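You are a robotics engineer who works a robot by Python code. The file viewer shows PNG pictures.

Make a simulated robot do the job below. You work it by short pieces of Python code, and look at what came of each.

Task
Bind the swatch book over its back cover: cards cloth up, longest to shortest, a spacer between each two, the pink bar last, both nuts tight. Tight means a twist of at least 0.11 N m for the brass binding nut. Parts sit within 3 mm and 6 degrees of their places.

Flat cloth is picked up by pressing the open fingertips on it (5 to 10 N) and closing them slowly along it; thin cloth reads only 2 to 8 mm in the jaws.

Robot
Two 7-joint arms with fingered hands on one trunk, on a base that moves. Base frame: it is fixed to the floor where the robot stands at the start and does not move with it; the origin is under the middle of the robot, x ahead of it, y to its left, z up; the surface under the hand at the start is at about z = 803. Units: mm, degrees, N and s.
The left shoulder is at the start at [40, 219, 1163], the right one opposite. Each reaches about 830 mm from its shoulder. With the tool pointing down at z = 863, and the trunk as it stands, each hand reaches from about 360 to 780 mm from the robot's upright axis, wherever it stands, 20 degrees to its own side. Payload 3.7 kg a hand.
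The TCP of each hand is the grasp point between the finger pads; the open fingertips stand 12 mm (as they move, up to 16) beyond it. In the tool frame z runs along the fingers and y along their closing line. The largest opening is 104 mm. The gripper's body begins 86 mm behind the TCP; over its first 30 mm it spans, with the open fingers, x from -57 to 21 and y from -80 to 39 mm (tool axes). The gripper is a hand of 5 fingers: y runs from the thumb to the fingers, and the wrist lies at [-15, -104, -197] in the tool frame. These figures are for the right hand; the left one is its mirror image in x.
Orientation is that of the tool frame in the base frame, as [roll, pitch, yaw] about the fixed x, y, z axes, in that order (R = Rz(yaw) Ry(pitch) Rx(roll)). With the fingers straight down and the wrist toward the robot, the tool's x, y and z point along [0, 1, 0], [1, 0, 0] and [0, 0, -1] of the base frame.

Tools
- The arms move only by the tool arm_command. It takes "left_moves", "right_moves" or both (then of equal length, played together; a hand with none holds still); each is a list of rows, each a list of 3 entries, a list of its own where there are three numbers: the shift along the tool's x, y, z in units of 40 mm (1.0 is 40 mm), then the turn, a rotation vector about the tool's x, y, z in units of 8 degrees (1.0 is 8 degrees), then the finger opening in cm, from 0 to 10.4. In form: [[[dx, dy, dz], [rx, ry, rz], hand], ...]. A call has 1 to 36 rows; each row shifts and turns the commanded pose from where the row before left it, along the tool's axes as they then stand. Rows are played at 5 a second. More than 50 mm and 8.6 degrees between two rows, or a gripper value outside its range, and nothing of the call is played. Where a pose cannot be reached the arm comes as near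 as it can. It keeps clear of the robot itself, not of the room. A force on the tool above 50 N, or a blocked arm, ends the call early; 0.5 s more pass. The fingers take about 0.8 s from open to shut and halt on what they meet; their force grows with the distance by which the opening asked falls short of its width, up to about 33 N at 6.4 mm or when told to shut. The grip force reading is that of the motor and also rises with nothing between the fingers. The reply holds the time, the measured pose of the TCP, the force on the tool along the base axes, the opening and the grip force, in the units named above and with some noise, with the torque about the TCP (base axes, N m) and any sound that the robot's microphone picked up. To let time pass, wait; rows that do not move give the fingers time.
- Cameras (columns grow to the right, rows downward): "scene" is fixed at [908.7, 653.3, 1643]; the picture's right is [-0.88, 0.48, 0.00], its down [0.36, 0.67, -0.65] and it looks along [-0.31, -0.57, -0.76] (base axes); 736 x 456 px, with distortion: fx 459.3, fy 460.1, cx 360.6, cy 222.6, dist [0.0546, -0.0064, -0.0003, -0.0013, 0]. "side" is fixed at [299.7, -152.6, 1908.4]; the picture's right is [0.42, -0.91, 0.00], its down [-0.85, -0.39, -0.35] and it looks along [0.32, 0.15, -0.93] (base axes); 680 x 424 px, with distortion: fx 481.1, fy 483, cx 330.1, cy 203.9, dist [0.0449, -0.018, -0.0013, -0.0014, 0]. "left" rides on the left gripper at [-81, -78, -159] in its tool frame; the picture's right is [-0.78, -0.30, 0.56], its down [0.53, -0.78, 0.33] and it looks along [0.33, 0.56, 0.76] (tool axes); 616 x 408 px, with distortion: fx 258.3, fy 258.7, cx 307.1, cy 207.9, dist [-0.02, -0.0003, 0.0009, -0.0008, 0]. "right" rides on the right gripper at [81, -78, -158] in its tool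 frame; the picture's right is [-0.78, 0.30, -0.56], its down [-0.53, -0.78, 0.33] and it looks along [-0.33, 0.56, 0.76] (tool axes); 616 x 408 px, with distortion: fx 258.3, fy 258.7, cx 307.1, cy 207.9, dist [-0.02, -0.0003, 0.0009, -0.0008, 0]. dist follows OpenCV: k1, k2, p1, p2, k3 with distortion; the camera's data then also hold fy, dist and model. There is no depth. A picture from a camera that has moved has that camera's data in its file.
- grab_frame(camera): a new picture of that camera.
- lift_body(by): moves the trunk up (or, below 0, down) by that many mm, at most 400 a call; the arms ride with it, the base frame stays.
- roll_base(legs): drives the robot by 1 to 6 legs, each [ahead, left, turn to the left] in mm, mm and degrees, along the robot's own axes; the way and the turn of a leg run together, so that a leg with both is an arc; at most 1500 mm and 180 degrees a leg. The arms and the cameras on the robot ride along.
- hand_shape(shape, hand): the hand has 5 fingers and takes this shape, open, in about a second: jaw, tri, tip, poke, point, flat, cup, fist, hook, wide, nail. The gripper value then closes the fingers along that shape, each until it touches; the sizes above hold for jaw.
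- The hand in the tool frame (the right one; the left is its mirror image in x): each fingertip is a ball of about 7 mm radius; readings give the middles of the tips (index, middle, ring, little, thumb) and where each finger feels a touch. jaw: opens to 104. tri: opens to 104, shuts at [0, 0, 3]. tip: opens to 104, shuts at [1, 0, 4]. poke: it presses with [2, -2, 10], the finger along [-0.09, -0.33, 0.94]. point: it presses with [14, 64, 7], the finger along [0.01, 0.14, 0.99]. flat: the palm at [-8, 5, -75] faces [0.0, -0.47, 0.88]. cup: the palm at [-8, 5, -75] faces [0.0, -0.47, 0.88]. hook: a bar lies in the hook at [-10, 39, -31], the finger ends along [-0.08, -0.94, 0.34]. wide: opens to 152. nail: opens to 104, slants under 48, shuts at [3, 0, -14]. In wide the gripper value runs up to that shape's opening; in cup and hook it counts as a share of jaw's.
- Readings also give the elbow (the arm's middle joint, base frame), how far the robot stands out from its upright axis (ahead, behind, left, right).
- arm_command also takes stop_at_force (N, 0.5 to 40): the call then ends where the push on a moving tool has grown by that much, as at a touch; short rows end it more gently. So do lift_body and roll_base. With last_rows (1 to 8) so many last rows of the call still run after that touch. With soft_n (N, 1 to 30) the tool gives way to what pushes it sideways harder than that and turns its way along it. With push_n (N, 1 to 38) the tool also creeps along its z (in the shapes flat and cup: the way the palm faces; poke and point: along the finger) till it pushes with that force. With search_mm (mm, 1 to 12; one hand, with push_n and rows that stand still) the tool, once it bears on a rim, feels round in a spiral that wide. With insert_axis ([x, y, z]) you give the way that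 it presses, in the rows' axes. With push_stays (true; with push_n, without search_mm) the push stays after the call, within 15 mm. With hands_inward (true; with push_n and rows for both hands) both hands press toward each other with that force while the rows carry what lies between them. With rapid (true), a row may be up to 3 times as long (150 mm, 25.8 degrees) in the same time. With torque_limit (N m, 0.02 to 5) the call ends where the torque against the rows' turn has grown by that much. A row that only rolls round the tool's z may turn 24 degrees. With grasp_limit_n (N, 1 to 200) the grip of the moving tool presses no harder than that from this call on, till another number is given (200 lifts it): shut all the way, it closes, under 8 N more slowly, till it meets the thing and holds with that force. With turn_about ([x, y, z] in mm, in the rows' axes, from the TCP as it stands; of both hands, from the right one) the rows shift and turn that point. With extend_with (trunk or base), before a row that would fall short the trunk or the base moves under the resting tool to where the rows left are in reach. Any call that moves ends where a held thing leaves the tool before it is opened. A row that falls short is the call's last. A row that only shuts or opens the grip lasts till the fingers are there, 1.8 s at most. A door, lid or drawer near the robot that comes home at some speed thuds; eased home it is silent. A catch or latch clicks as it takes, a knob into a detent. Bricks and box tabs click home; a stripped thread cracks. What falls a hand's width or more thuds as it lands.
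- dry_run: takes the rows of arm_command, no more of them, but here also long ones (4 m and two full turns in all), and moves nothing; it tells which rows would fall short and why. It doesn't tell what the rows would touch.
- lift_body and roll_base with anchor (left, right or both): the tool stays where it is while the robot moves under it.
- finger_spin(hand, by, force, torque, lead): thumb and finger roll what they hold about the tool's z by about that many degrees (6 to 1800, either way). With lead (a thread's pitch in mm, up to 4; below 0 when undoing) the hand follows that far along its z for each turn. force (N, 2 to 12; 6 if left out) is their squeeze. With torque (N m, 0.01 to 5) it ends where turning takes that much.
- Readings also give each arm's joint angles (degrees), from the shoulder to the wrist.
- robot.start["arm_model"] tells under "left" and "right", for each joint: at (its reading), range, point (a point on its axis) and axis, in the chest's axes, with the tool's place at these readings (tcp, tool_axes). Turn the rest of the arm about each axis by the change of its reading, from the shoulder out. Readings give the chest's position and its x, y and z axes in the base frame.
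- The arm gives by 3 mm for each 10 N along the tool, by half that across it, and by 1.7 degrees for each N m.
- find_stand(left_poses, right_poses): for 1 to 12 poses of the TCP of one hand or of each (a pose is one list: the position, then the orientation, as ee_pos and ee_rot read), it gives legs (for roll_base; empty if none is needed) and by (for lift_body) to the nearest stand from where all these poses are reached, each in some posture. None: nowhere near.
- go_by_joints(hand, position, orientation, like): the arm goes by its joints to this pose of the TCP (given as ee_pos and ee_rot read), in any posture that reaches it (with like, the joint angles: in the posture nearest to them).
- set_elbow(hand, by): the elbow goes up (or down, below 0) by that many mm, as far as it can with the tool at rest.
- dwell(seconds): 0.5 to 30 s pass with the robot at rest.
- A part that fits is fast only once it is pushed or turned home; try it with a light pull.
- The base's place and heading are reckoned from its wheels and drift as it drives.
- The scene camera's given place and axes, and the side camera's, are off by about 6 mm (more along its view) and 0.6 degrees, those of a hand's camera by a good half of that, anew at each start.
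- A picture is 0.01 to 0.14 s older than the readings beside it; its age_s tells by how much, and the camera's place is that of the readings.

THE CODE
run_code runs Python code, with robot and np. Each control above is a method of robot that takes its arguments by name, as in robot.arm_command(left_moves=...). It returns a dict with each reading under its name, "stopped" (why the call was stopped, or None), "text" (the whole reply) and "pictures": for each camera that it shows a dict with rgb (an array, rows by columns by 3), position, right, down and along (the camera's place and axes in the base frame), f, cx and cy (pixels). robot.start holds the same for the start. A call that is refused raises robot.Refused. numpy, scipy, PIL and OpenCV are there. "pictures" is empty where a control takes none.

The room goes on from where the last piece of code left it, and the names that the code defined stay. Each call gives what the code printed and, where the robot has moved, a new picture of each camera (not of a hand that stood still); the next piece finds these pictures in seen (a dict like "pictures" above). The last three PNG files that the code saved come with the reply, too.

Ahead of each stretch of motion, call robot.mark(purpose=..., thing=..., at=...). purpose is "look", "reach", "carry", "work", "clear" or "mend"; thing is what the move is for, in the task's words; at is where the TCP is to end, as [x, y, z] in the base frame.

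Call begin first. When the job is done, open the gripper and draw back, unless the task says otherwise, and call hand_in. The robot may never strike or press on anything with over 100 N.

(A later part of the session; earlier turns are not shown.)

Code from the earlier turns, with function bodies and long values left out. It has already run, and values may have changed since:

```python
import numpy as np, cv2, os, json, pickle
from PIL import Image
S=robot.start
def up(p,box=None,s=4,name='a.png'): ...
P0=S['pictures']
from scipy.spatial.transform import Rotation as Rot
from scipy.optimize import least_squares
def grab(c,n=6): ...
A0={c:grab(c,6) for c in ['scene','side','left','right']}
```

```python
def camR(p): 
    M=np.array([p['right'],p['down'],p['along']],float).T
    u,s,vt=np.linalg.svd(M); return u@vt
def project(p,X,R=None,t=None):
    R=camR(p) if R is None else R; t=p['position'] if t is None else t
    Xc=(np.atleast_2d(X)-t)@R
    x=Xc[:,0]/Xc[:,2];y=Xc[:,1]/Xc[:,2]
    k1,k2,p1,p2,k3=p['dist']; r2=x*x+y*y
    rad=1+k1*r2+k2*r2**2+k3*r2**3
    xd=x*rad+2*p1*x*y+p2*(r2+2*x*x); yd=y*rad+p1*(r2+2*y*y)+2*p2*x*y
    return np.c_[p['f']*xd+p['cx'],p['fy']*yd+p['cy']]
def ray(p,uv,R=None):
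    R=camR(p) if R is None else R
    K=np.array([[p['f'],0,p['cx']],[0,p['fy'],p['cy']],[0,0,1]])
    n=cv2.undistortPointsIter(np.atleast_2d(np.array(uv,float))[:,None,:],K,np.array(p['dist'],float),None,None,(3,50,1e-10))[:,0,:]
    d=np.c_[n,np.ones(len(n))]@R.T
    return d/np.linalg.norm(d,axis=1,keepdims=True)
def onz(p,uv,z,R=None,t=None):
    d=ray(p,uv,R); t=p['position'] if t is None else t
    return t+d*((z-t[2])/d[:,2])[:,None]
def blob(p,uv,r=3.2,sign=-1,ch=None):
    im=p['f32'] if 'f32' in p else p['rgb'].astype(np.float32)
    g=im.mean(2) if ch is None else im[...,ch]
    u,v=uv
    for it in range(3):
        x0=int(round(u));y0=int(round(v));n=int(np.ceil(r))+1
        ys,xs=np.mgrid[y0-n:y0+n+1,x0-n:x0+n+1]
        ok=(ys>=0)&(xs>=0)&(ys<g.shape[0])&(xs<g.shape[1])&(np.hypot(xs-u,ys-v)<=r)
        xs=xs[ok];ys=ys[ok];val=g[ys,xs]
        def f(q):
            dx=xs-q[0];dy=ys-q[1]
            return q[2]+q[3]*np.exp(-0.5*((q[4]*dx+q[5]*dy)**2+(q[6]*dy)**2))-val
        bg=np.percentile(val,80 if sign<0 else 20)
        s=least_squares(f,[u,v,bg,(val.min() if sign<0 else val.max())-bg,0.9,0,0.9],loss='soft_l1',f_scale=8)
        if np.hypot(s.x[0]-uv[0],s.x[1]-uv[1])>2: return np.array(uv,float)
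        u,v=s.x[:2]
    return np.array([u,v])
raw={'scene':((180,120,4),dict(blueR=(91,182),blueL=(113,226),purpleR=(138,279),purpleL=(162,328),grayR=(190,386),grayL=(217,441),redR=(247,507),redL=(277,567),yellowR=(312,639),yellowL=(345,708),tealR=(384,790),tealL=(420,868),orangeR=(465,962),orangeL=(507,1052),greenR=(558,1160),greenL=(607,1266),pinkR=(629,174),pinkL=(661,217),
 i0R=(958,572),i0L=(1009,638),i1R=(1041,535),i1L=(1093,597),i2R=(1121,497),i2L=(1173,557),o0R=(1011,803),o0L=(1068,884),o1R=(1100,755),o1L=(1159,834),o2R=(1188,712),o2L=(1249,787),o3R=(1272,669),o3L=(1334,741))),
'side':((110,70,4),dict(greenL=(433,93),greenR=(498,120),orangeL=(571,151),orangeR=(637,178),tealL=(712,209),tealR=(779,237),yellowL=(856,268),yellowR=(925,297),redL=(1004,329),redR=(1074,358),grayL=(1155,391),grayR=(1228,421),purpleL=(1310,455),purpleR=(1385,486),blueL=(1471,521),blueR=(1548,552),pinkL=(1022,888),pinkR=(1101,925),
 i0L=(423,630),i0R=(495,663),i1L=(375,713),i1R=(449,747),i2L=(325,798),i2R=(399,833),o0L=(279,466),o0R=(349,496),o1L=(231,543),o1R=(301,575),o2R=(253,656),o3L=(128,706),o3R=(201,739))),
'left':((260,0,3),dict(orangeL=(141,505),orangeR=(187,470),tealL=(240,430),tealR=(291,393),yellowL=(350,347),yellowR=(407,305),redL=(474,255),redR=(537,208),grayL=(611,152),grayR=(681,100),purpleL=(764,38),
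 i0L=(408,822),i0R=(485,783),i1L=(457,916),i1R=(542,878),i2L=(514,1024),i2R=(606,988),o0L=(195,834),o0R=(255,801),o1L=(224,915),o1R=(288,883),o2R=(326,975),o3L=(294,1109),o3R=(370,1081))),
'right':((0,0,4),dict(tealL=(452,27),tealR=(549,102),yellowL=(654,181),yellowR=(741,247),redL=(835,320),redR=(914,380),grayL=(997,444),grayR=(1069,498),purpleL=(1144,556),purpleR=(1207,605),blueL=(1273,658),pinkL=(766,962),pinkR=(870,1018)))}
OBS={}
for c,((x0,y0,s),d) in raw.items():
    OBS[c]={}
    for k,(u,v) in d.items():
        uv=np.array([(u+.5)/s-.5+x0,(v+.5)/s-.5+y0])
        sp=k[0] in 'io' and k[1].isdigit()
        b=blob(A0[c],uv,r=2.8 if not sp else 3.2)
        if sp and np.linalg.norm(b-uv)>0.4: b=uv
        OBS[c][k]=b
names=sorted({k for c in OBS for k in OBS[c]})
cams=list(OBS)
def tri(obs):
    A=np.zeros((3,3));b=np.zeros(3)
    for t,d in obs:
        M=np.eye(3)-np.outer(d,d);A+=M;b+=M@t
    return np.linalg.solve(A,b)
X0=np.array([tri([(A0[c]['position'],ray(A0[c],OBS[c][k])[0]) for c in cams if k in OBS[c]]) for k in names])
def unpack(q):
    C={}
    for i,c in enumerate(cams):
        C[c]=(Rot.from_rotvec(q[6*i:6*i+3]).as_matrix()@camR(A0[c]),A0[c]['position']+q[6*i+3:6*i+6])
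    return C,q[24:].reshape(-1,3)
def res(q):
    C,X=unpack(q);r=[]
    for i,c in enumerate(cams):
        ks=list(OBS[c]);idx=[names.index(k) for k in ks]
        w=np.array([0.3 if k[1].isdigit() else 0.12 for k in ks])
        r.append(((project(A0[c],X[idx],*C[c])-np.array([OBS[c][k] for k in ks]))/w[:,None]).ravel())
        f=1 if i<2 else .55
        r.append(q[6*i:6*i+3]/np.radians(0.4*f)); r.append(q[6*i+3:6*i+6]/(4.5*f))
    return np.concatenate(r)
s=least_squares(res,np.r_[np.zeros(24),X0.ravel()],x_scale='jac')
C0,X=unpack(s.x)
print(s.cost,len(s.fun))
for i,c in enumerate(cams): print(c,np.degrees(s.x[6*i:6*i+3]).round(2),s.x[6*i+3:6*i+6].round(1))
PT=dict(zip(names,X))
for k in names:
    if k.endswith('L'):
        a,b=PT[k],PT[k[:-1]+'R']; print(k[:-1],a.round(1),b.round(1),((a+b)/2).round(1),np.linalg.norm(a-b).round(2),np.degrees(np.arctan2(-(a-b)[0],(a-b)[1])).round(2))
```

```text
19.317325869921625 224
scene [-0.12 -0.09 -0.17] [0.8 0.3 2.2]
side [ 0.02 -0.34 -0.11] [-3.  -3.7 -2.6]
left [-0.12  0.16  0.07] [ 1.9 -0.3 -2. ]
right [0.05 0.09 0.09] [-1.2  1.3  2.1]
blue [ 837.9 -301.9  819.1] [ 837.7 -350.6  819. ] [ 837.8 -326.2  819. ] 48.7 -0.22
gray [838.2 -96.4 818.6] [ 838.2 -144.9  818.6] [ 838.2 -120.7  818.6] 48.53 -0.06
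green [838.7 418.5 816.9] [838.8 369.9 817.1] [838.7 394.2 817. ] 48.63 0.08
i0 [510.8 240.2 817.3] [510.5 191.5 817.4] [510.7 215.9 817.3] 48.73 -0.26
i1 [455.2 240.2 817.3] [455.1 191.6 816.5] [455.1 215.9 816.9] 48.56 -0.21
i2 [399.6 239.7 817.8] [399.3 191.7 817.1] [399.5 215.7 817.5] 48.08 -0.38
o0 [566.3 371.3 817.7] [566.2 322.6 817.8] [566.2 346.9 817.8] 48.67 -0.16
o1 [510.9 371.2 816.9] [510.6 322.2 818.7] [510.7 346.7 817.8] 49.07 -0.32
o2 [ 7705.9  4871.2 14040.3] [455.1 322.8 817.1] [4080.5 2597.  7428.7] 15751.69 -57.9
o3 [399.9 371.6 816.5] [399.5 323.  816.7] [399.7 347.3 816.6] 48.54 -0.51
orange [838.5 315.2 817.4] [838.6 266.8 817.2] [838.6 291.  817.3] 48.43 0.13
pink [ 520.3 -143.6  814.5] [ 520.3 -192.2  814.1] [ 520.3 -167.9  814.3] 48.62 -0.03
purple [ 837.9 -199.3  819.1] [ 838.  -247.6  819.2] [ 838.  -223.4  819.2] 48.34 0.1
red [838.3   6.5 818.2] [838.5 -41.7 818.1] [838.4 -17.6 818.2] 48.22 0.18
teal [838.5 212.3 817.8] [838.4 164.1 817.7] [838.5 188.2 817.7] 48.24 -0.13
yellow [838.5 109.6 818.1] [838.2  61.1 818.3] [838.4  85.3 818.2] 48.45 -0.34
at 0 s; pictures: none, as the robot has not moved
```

```python
cardn=['green','orange','teal','yellow','red','gray','purple','blue']
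ci=[i for i,k in enumerate(names) if k[:-1] in cardn]; si=[i for i,k in enumerate(names) if k[1].isdigit()]
def res2(q):
    C,X=unpack(q)
    return np.r_[res(q),(X[ci,2]-X[ci,2].mean())/0.1,(X[si,2]-X[si,2].mean())/0.1,(X[names.index('pinkL'),2]-X[names.index('pinkR'),2])/0.1]
q0=s.x.copy(); q0[24+3*names.index('o2L'):][:3]=[455,371,817]
s2=least_squares(res2,q0,x_scale='jac');C0,X=unpack(s2.x);PT=dict(zip(names,X))
print(s2.cost)
for i,c in enumerate(cams): print(c,np.degrees(s2.x[6*i:6*i+3]).round(2),s2.x[6*i+3:6*i+6].round(1))
for k in names:
    if k.endswith('L'):
        a,b=PT[k],PT[k[:-1]+'R']; print(k[:-1],((a+b)/2).round(1),np.linalg.norm(a-b).round(2),np.degrees(np.arctan2(-(a-b)[0],(a-b)[1])).round(2))
def ortho(p,xr,yr,z,s=2,C=None,grid=50):
    xs=np.arange(xr[1],xr[0],-1/s);ys=np.arange(yr[1],yr[0],-1/s)
    Xg,Yg=np.meshgrid(xs,ys,indexing='ij')
    uv=project(p,np.c_[Xg.ravel(),Yg.ravel(),np.full(Xg.size,z)],*(C or (None,None))).astype(np.float32)
    im=cv2.remap(p['rgb'],uv[:,0].reshape(Xg.shape),uv[:,1].reshape(Xg.shape),cv2.INTER_CUBIC)
    im=np.ascontiguousarray(im)
    if grid:
        for x in range(int(np.ceil(xr[0]/grid))*grid,int(xr[1]),grid):
            r=int(round((xr[1]-x)*s)); cv2.line(im,(0,r),(12,r),(0,255,255),1); cv2.putText(im,str(x),(14,r+4),0,0.4,(0,255,255),1)
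            for y in range(int(np.ceil(yr[0]/grid))*grid,int(yr[1]),grid):
                c=int(round((yr[1]-y)*s)); cv2.drawMarker(im,(c,r),(0,255,255),cv2.MARKER_CROSS,5,1)
        for y in range(int(np.ceil(yr[0]/grid))*grid,int(yr[1]),grid):
            c=int(round((yr[1]-y)*s)); cv2.line(im,(c,0),(c,12),(0,255,255),1); cv2.putText(im,str(y),(c-12,24),0,0.4,(0,255,255),1)
    return im
def sv(im,n): Image.fromarray(im).save(n)
zc=X[ci,2].mean();print(zc)
sv(ortho(A0['side'],(330,900),(-420,480),zc,2,C0['side']),'a.png')
sv(ortho(A0['scene'],(330,900),(-420,480),zc,2,C0['scene']),'b.png')
sv(ortho(A0['left'],(330,900),(-420,480),zc,2,C0['left']),'c.png')
```

```text
26.652305914639133
scene [ 0.02  0.06 -0.16] [ 1.8 -0.5  2.9]
side [ 0.19 -0.28 -0.1 ] [-2.5 -5.1 -3.2]
left [0.05 0.21 0.08] [ 1.5 -0.  -1.7]
right [0.22 0.17 0.11] [-1.3  1.7  1.8]
blue [ 836.8 -324.2  818. ] 48.57 -0.28
gray [ 837.2 -118.8  818. ] 48.45 -0.15
green [837.7 395.8 818. ] 48.61 0.09
i0 [509.7 217.4 818.6] 48.67 -0.26
i1 [454.3 217.4 818.6] 48.53 -0.24
i2 [398.7 217.2 818.6] 48.09 -0.32
o0 [565.3 348.4 818.6] 48.66 -0.15
o1 [509.8 348.2 818.6] 48.8 -0.26
o2 [454.4 348.7 818.6] 49.06 -0.38
o3 [398.9 348.6 818.6] 48.47 -0.52
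orange [837.6 292.7 818. ] 48.37 0.06
pink [ 519.4 -166.   814.3] 48.47 -0.13
purple [ 837.1 -221.6  818. ] 48.28 0.08
red [837.4 -15.8 818. ] 48.15 0.06
teal [837.5 189.9 818. ] 48.25 -0.21
yellow [837.4  87.1 818. ] 48.43 -0.3
818.0246709847711
at 0 s; pictures: a.png, b.png, c.png
```

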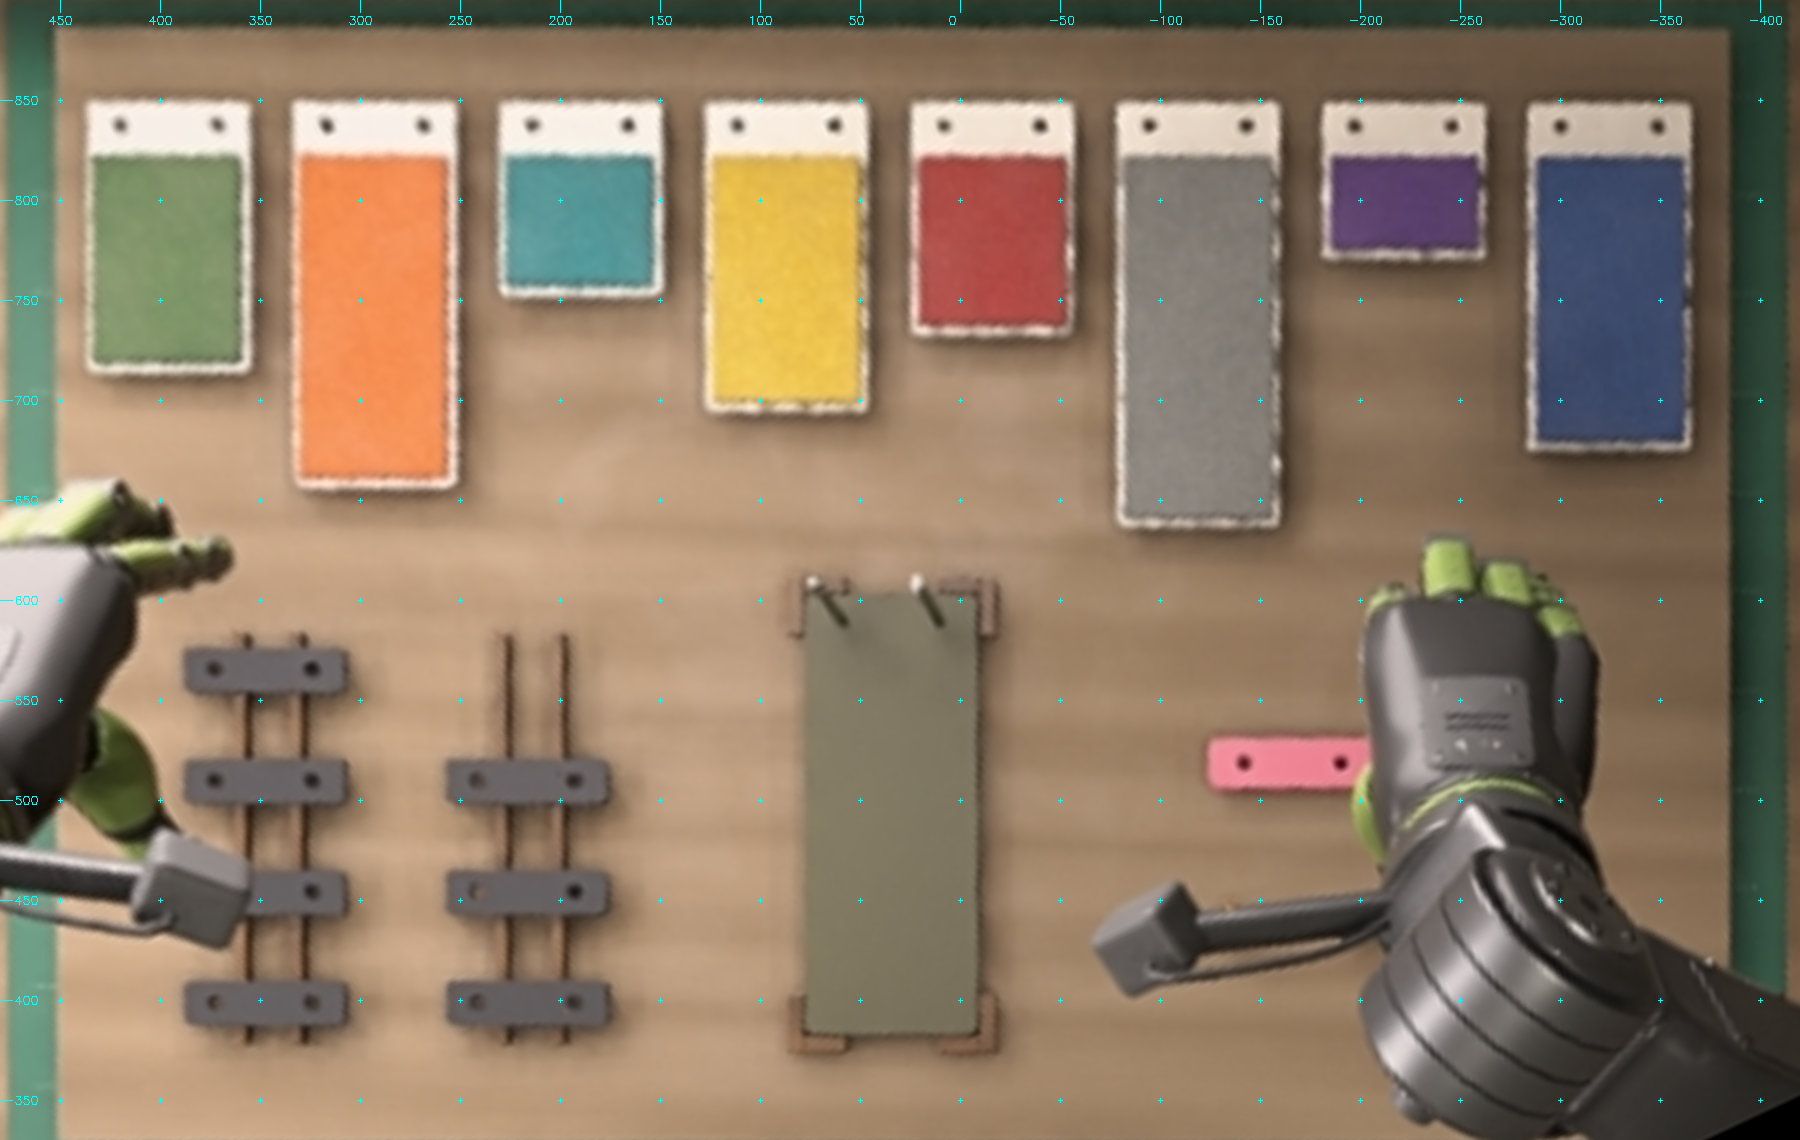

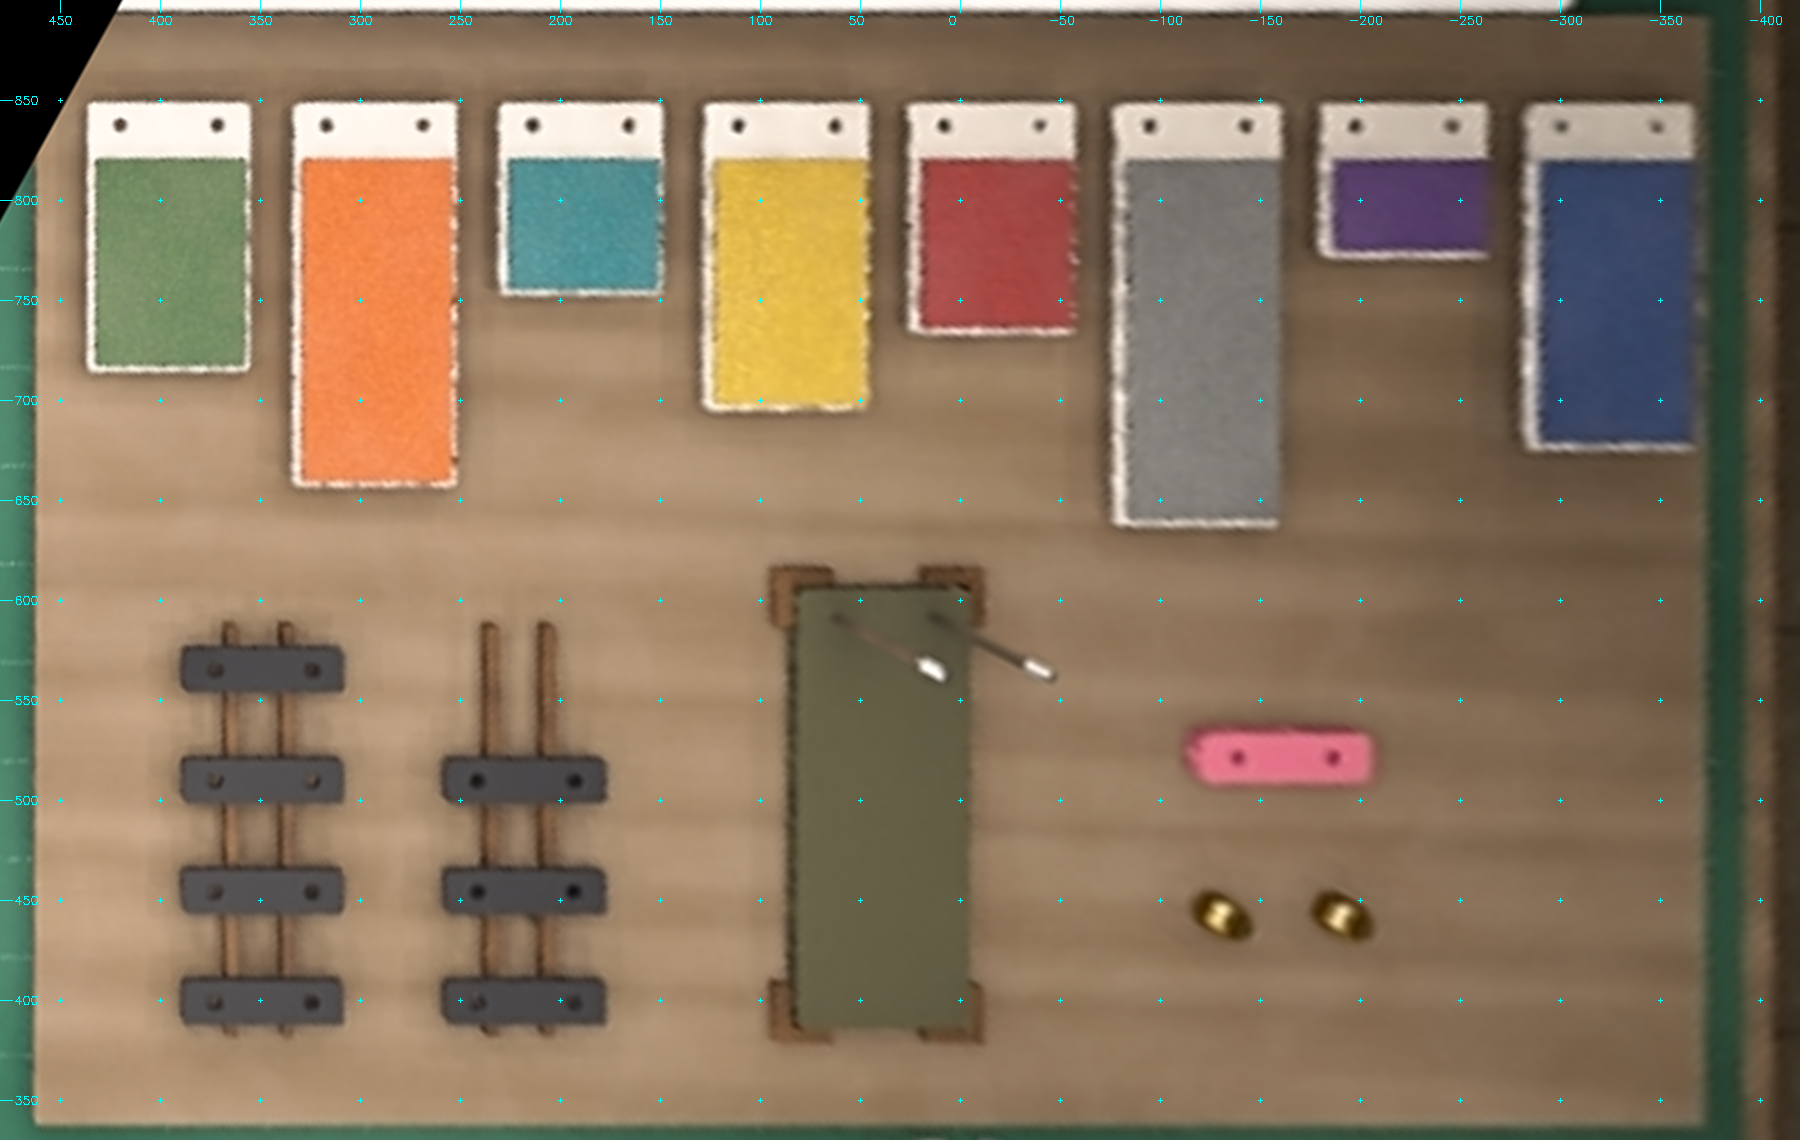

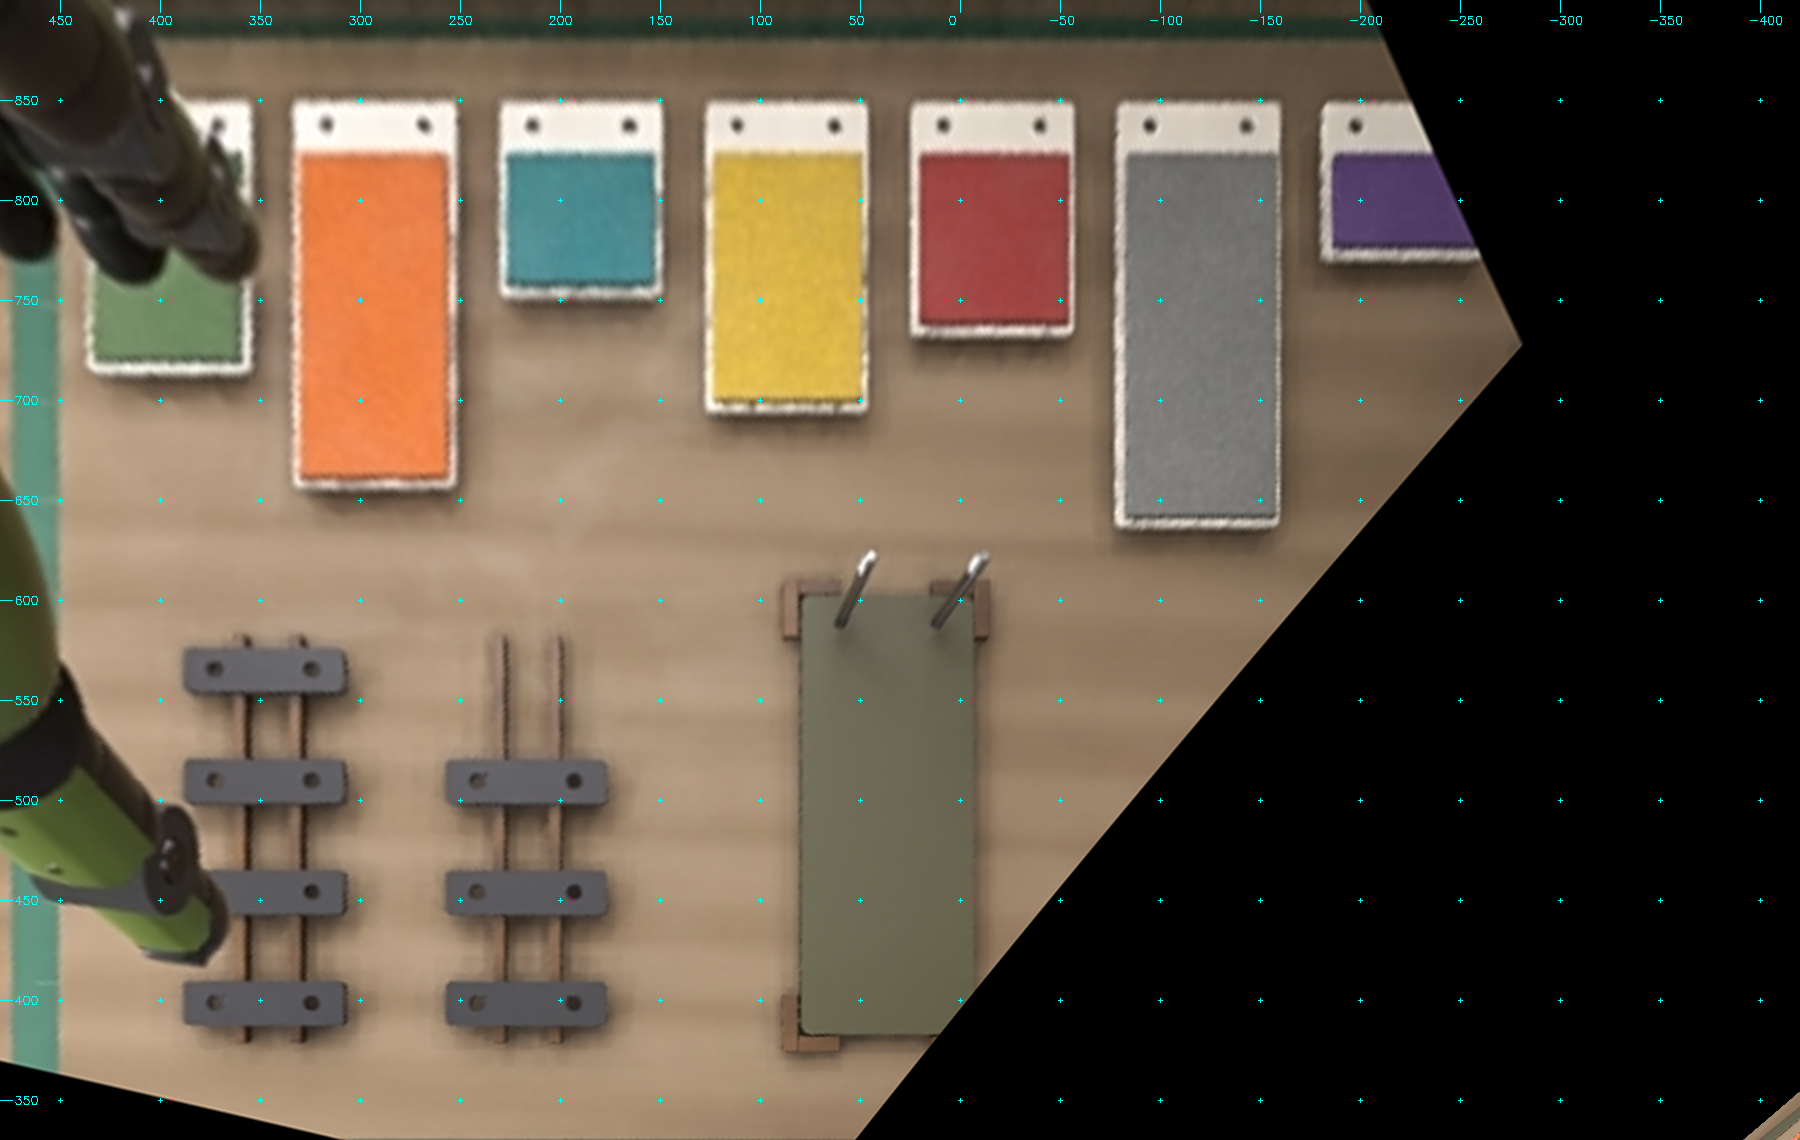

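```python
def U(c,uv,box): 
    x0,y0,s=box; return np.array([(uv[0]+.5)/s-.5+x0,(uv[1]+.5)/s-.5+y0])
def T(**o):
    obs=[(C0[c][1],ray(A0[c],uv,C0[c][0])[0]) for c,uv in o.items()]
    X=tri(obs); return X.round(1),[np.round(np.linalg.norm(project(A0[c],X,*C0[c])[0]-uv),2) for c,uv in o.items()]
bs=(325,140,10);bl=(430,125,12);br=(0,0,4);bd=(110,70,4);bS=(180,120,4);bL=(260,0,3)
print('tipL',T(scene=U('',(338,772),bs),left=U('',(424,446),bl),right=U('',(377,436),br),side=U('',(751,599),bd)))
print('tipR',T(scene=U('',(233,626),bs),left=U('',(815,210),bl),right=U('',(517,525),br),side=U('',(830,633),bd)))
print('baseL',T(scene=U('',(338,965),bs),left=U('',(468,690),bl),right=U('',(391,554),br),side=U('',(759,639),bd)))
print('baseR',T(scene=U('',(241,832),bs),left=U('',(813,488),bl),right=U('',(514,626),br),side=U('',(833,671),bd)))
print('nutL',T(scene=U('',(484,262),bs),right=U('',(632,1140),br)))
print('nutR',T(scene=U('',(376,131),bs),right=U('',(783,1210),br)))
print('railend',T(scene=U('',(853,649),bS),left=U('',(413,686),bL),side=U('',(546,556),bd)))
print('railend',T(scene=U('',(881,688),bS),left=U('',(371,708),bL),side=U('',(503,538),bd)))
print('corner',T(scene=U('',(707,519),bS),left=U('',(561,544),bL),side=U('',(741,591),bd)))
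print('boardcorner',T(scene=U('',(2,190),bS),side=U('',(1630,511),bd)))
up(A0['scene'],(400,90,736,400),4,'a.png')
up(A0['side'],(0,230,420,424),4,'b.png')
up(A0['scene'],(0,0,400,300),4,'c.png')
```

```text
tipL (array([590.5,  60.1, 885.7]), [np.float64(0.47), np.float64(0.8), np.float64(1.05), np.float64(0.44)])
tipR (array([590.4,  11.4, 886.3]), [np.float64(0.2), np.float64(0.46), np.float64(0.97), np.float64(0.38)])
baseL (array([589.6,  59.5, 815.2]), [np.float64(0.18), np.float64(0.22), np.float64(0.32), np.float64(0.18)])
baseR (array([590.2,  11.2, 814.4]), [np.float64(0.13), np.float64(0.4), np.float64(0.5), np.float64(0.19)])
nutL (array([ 438.8, -135.9,  813. ]), [np.float64(0.12), np.float64(0.25)])
nutR (array([ 438.3, -197.2,  812.2]), [np.float64(0.01), np.float64(0.02)])
railend (array([583.6, 201.4, 808.5]), [np.float64(0.59), np.float64(0.25), np.float64(0.37)])
railend (array([583.5, 230.4, 809.8]), [np.float64(0.45), np.float64(0.45), np.float64(0.21)])
corner (array([612.5,  85. , 809.7]), [np.float64(1.39), np.float64(0.87), np.float64(0.78)])
boardcorner (array([ 890. , -387.4,  803. ]), [np.float64(0.43), np.float64(0.45)])
at 0 s; pictures: a.png, b.png, c.png
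```

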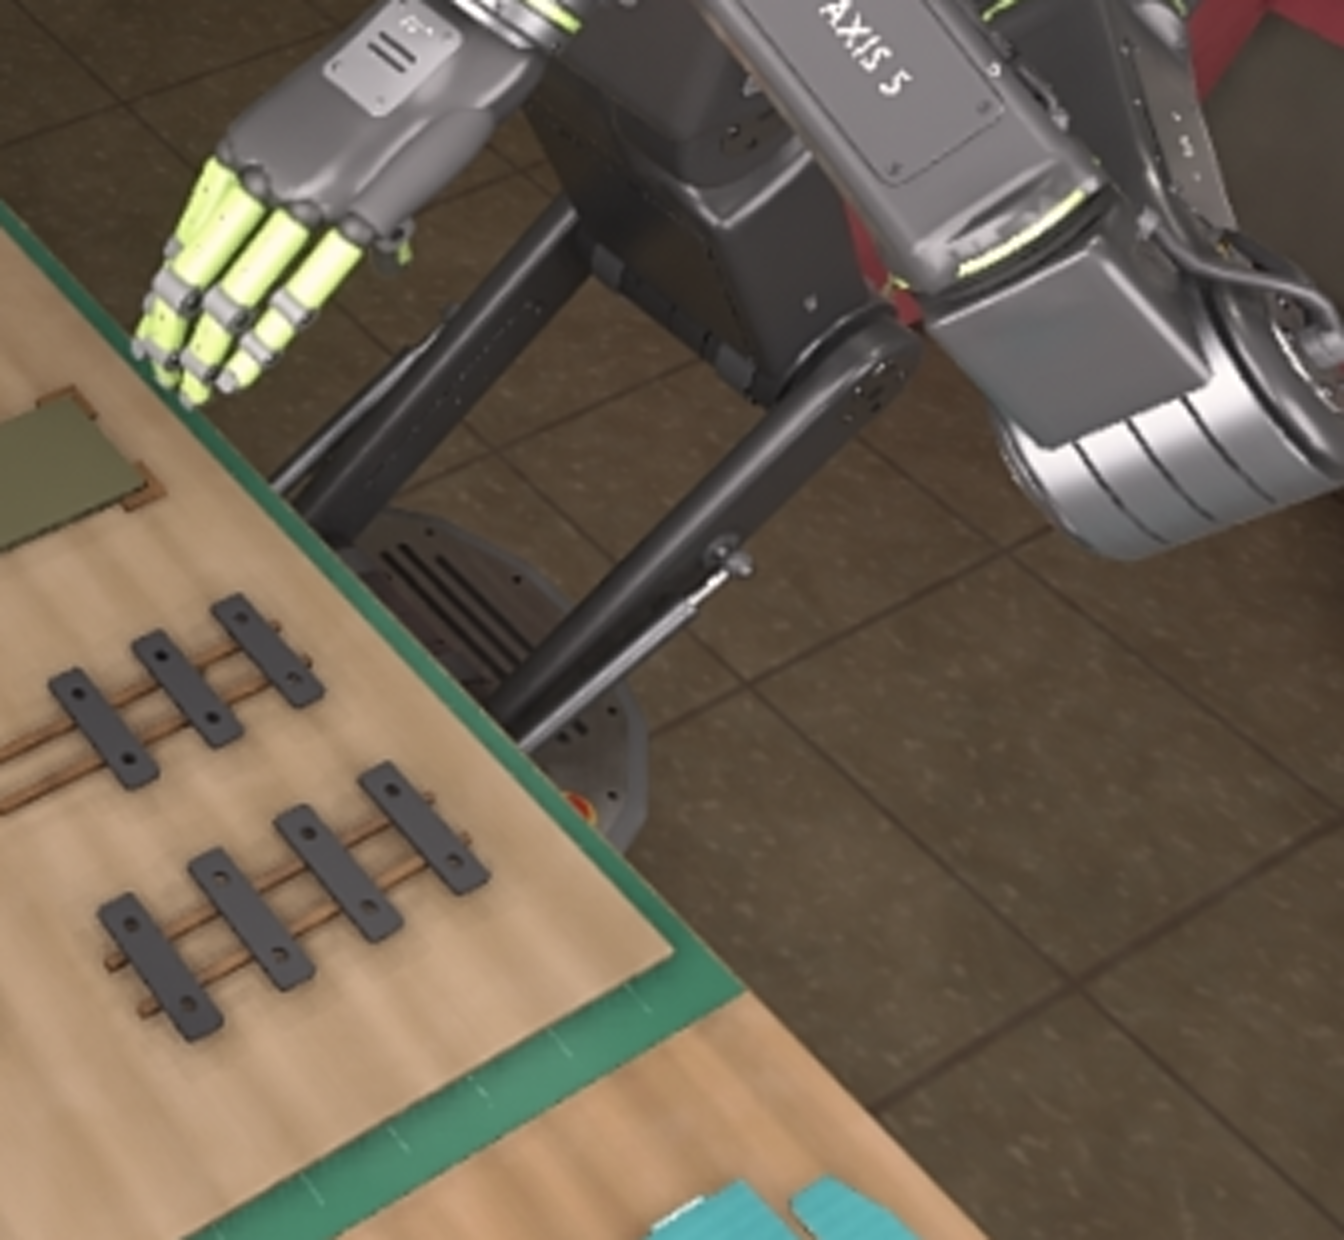

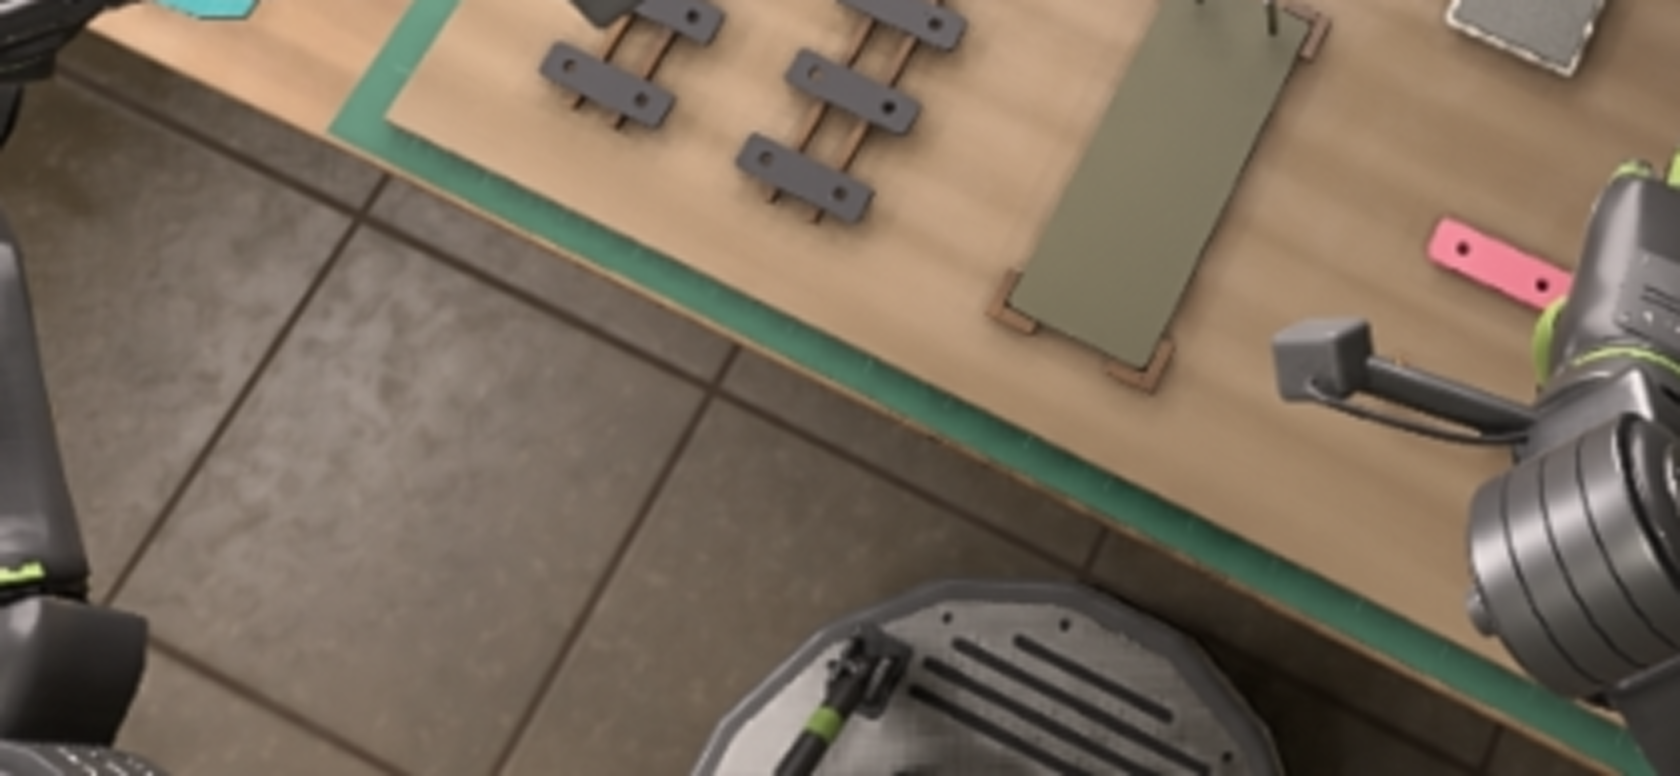

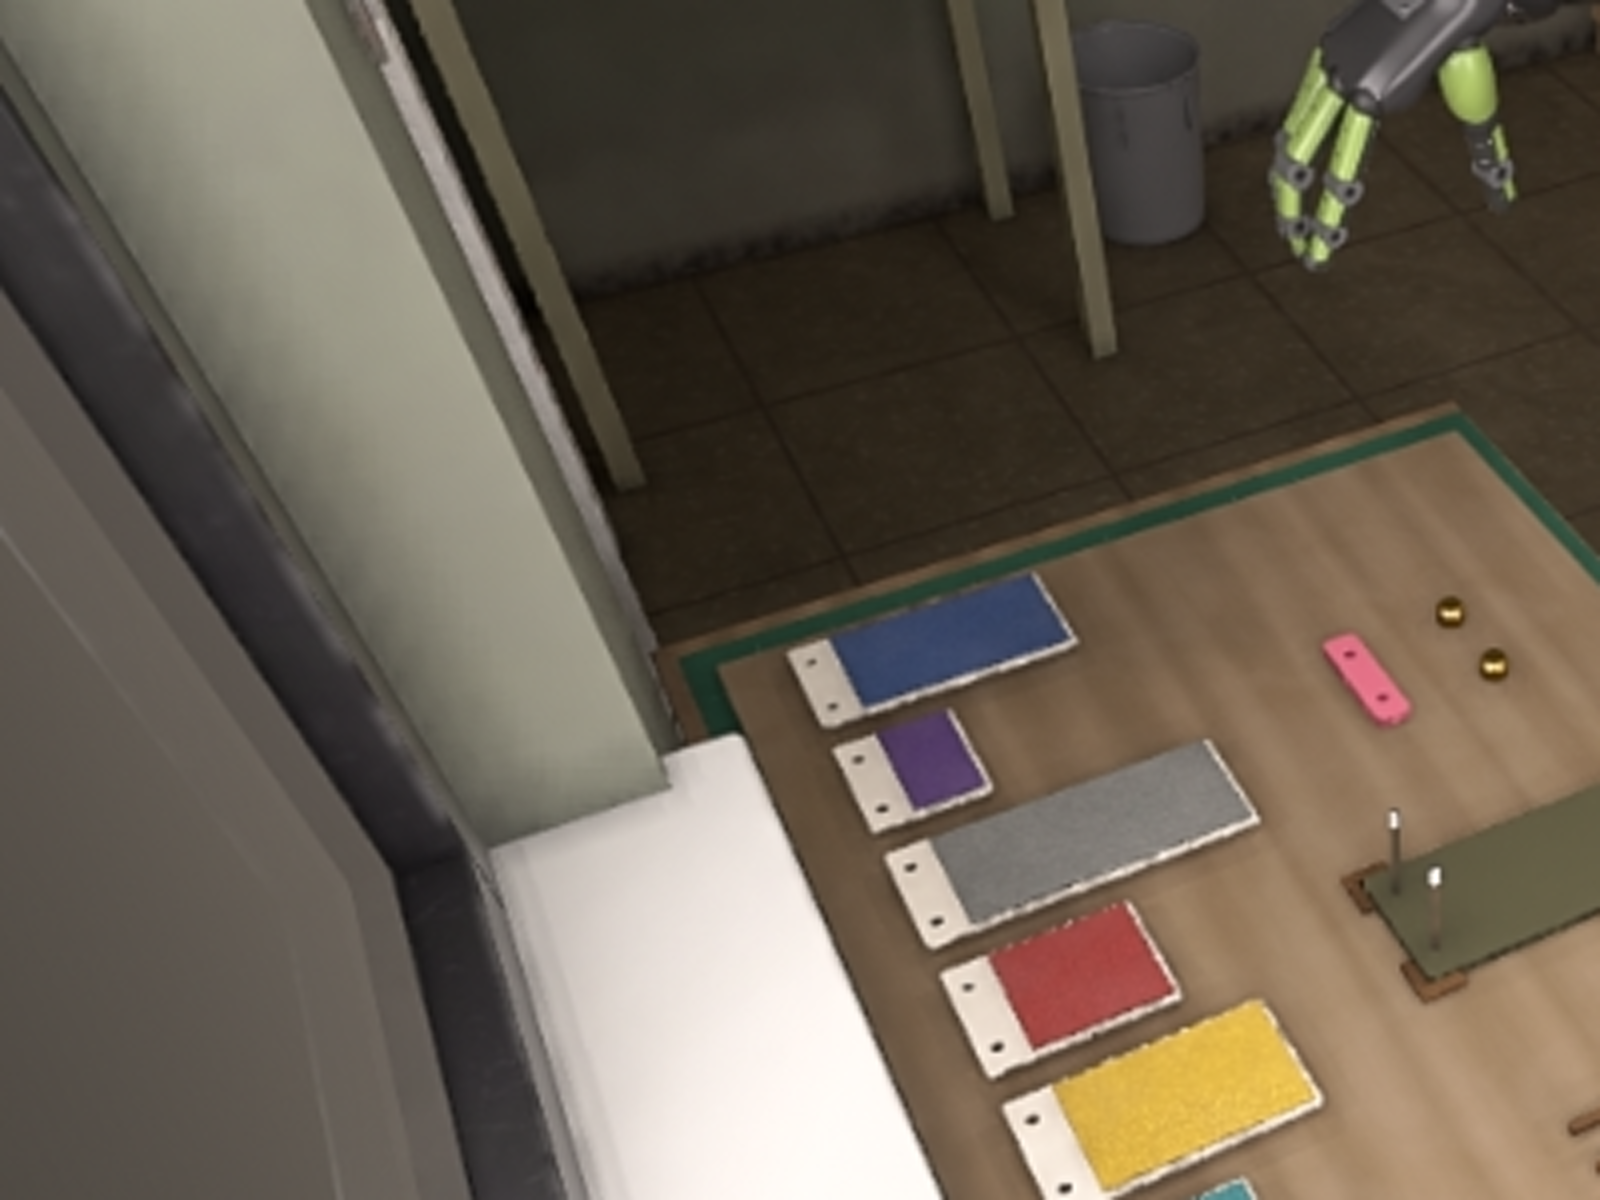

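```python
print('sill',T(scene=U('',(742,734),(0,0,4)),side=U('',(1306,146),bd),right=U('',(1244,180),br)))
print('wall',T(scene=U('',(670,789),(0,0,4)),side=U('',(1268,122),bd),right=U('',(1212,140),br)))
print('matcorner',T(scene=U('',(746,989),(400,90,4)),side=U('',(328,131),(0,230,4))))
print('boardcorner',T(scene=U('',(676,950),(400,90,4)),side=U('',(386,119),(0,230,4))))
print('base front', onz(A0['side'],[U('',(1100,590),(0,230,4)),U('',(950,580),(0,230,4)),U('',(1250,700),(0,230,4))],200).round())
AM=S['arm_model']
def fk(h,q,pts=False):
    m=AM[h];R=np.eye(3);t=np.zeros(3);P=[]
    for i in range(7):
        a=np.array(m['axis'][i]);a/=np.linalg.norm(a);p=np.array(m['point'][i])
        P.append(R@p+t)
        Ri=Rot.from_rotvec(a*np.radians(q[i]-m['at'][i])).as_matrix()
        t=R@(p-Ri@p)+t;R=R@Ri
    Rt=R@np.array(m['tool_axes']).T; pt=R@np.array(m['tcp'])+t
    return (pt,Rt,np.array(P)) if pts else (pt,Rt)
def ik(h,p,Rt,q0=None,w=0.02):
    m=AM[h];q0=np.array(m['at']) if q0 is None else np.array(q0);lo,hi=np.array(m['range']).T
    def r(q):
        a,b=fk(h,q);return np.r_[a-p,np.degrees(Rot.from_matrix(b@Rt.T).as_rotvec())*3,(q-q0)*w*0.1]
    s=least_squares(r,np.clip(q0,lo+3.1,hi-3.1),bounds=(lo+3,hi-3),max_nfev=60)
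    return s.x,np.linalg.norm(s.fun[:6])
def Ryaw(y): return Rot.from_euler('xyz',[180,0,y],degrees=True).as_matrix()
def eul(R): return Rot.from_matrix(R).as_euler('xyz',degrees=True)
LEN=dict(gray=213,orange=194,blue=175,yellow=156,green=137,red=118,teal=99,purple=80)
HC={k[:-1]:(PT[k]+PT[k[:-1]+'R'])/2 for k in names if k.endswith('L')}
for h,yaw in (('right',180),('left',0)):
    poses=[]
    for k in (['gray','blue','purple','red'] if h=='right' else ['orange','yellow','green','teal']):
        poses.append([849-LEN[k]/2,HC[k][1],821,180,0,yaw])
    poses.append([495,36,821,180,0,yaw]);poses.append([560,36,900,180,0,yaw])
    if h=='right': RP=poses
    else: LP=poses
for kw in (dict(right_poses=RP),dict(left_poses=LP),dict(right_poses=RP,left_poses=LP)):
    try: print(robot.find_stand(**kw)['text'])
    except Exception as e: print(e)
```

```text
sill (array([ 908.5, -119.8,  990.4]), [np.float64(8.25), np.float64(6.51), np.float64(1.36)])
wall (array([939.1, -98.3, 977.6]), [np.float64(0.73), np.float64(0.36), np.float64(0.82)])
matcorner (array([308.8, 488.8, 796.1]), [np.float64(0.68), np.float64(0.59)])
boardcorner (array([328.3, 458.7, 803.4]), [np.float64(0.71), np.float64(0.63)])
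base front [[ 253.   29.  200.]
 [ 208.  146.  200.]
 [ 230. -121.  200.]]
legs: None
by: None
legs: None
by: None
legs: None
by: None
at 0 s; pictures: scene, side
```

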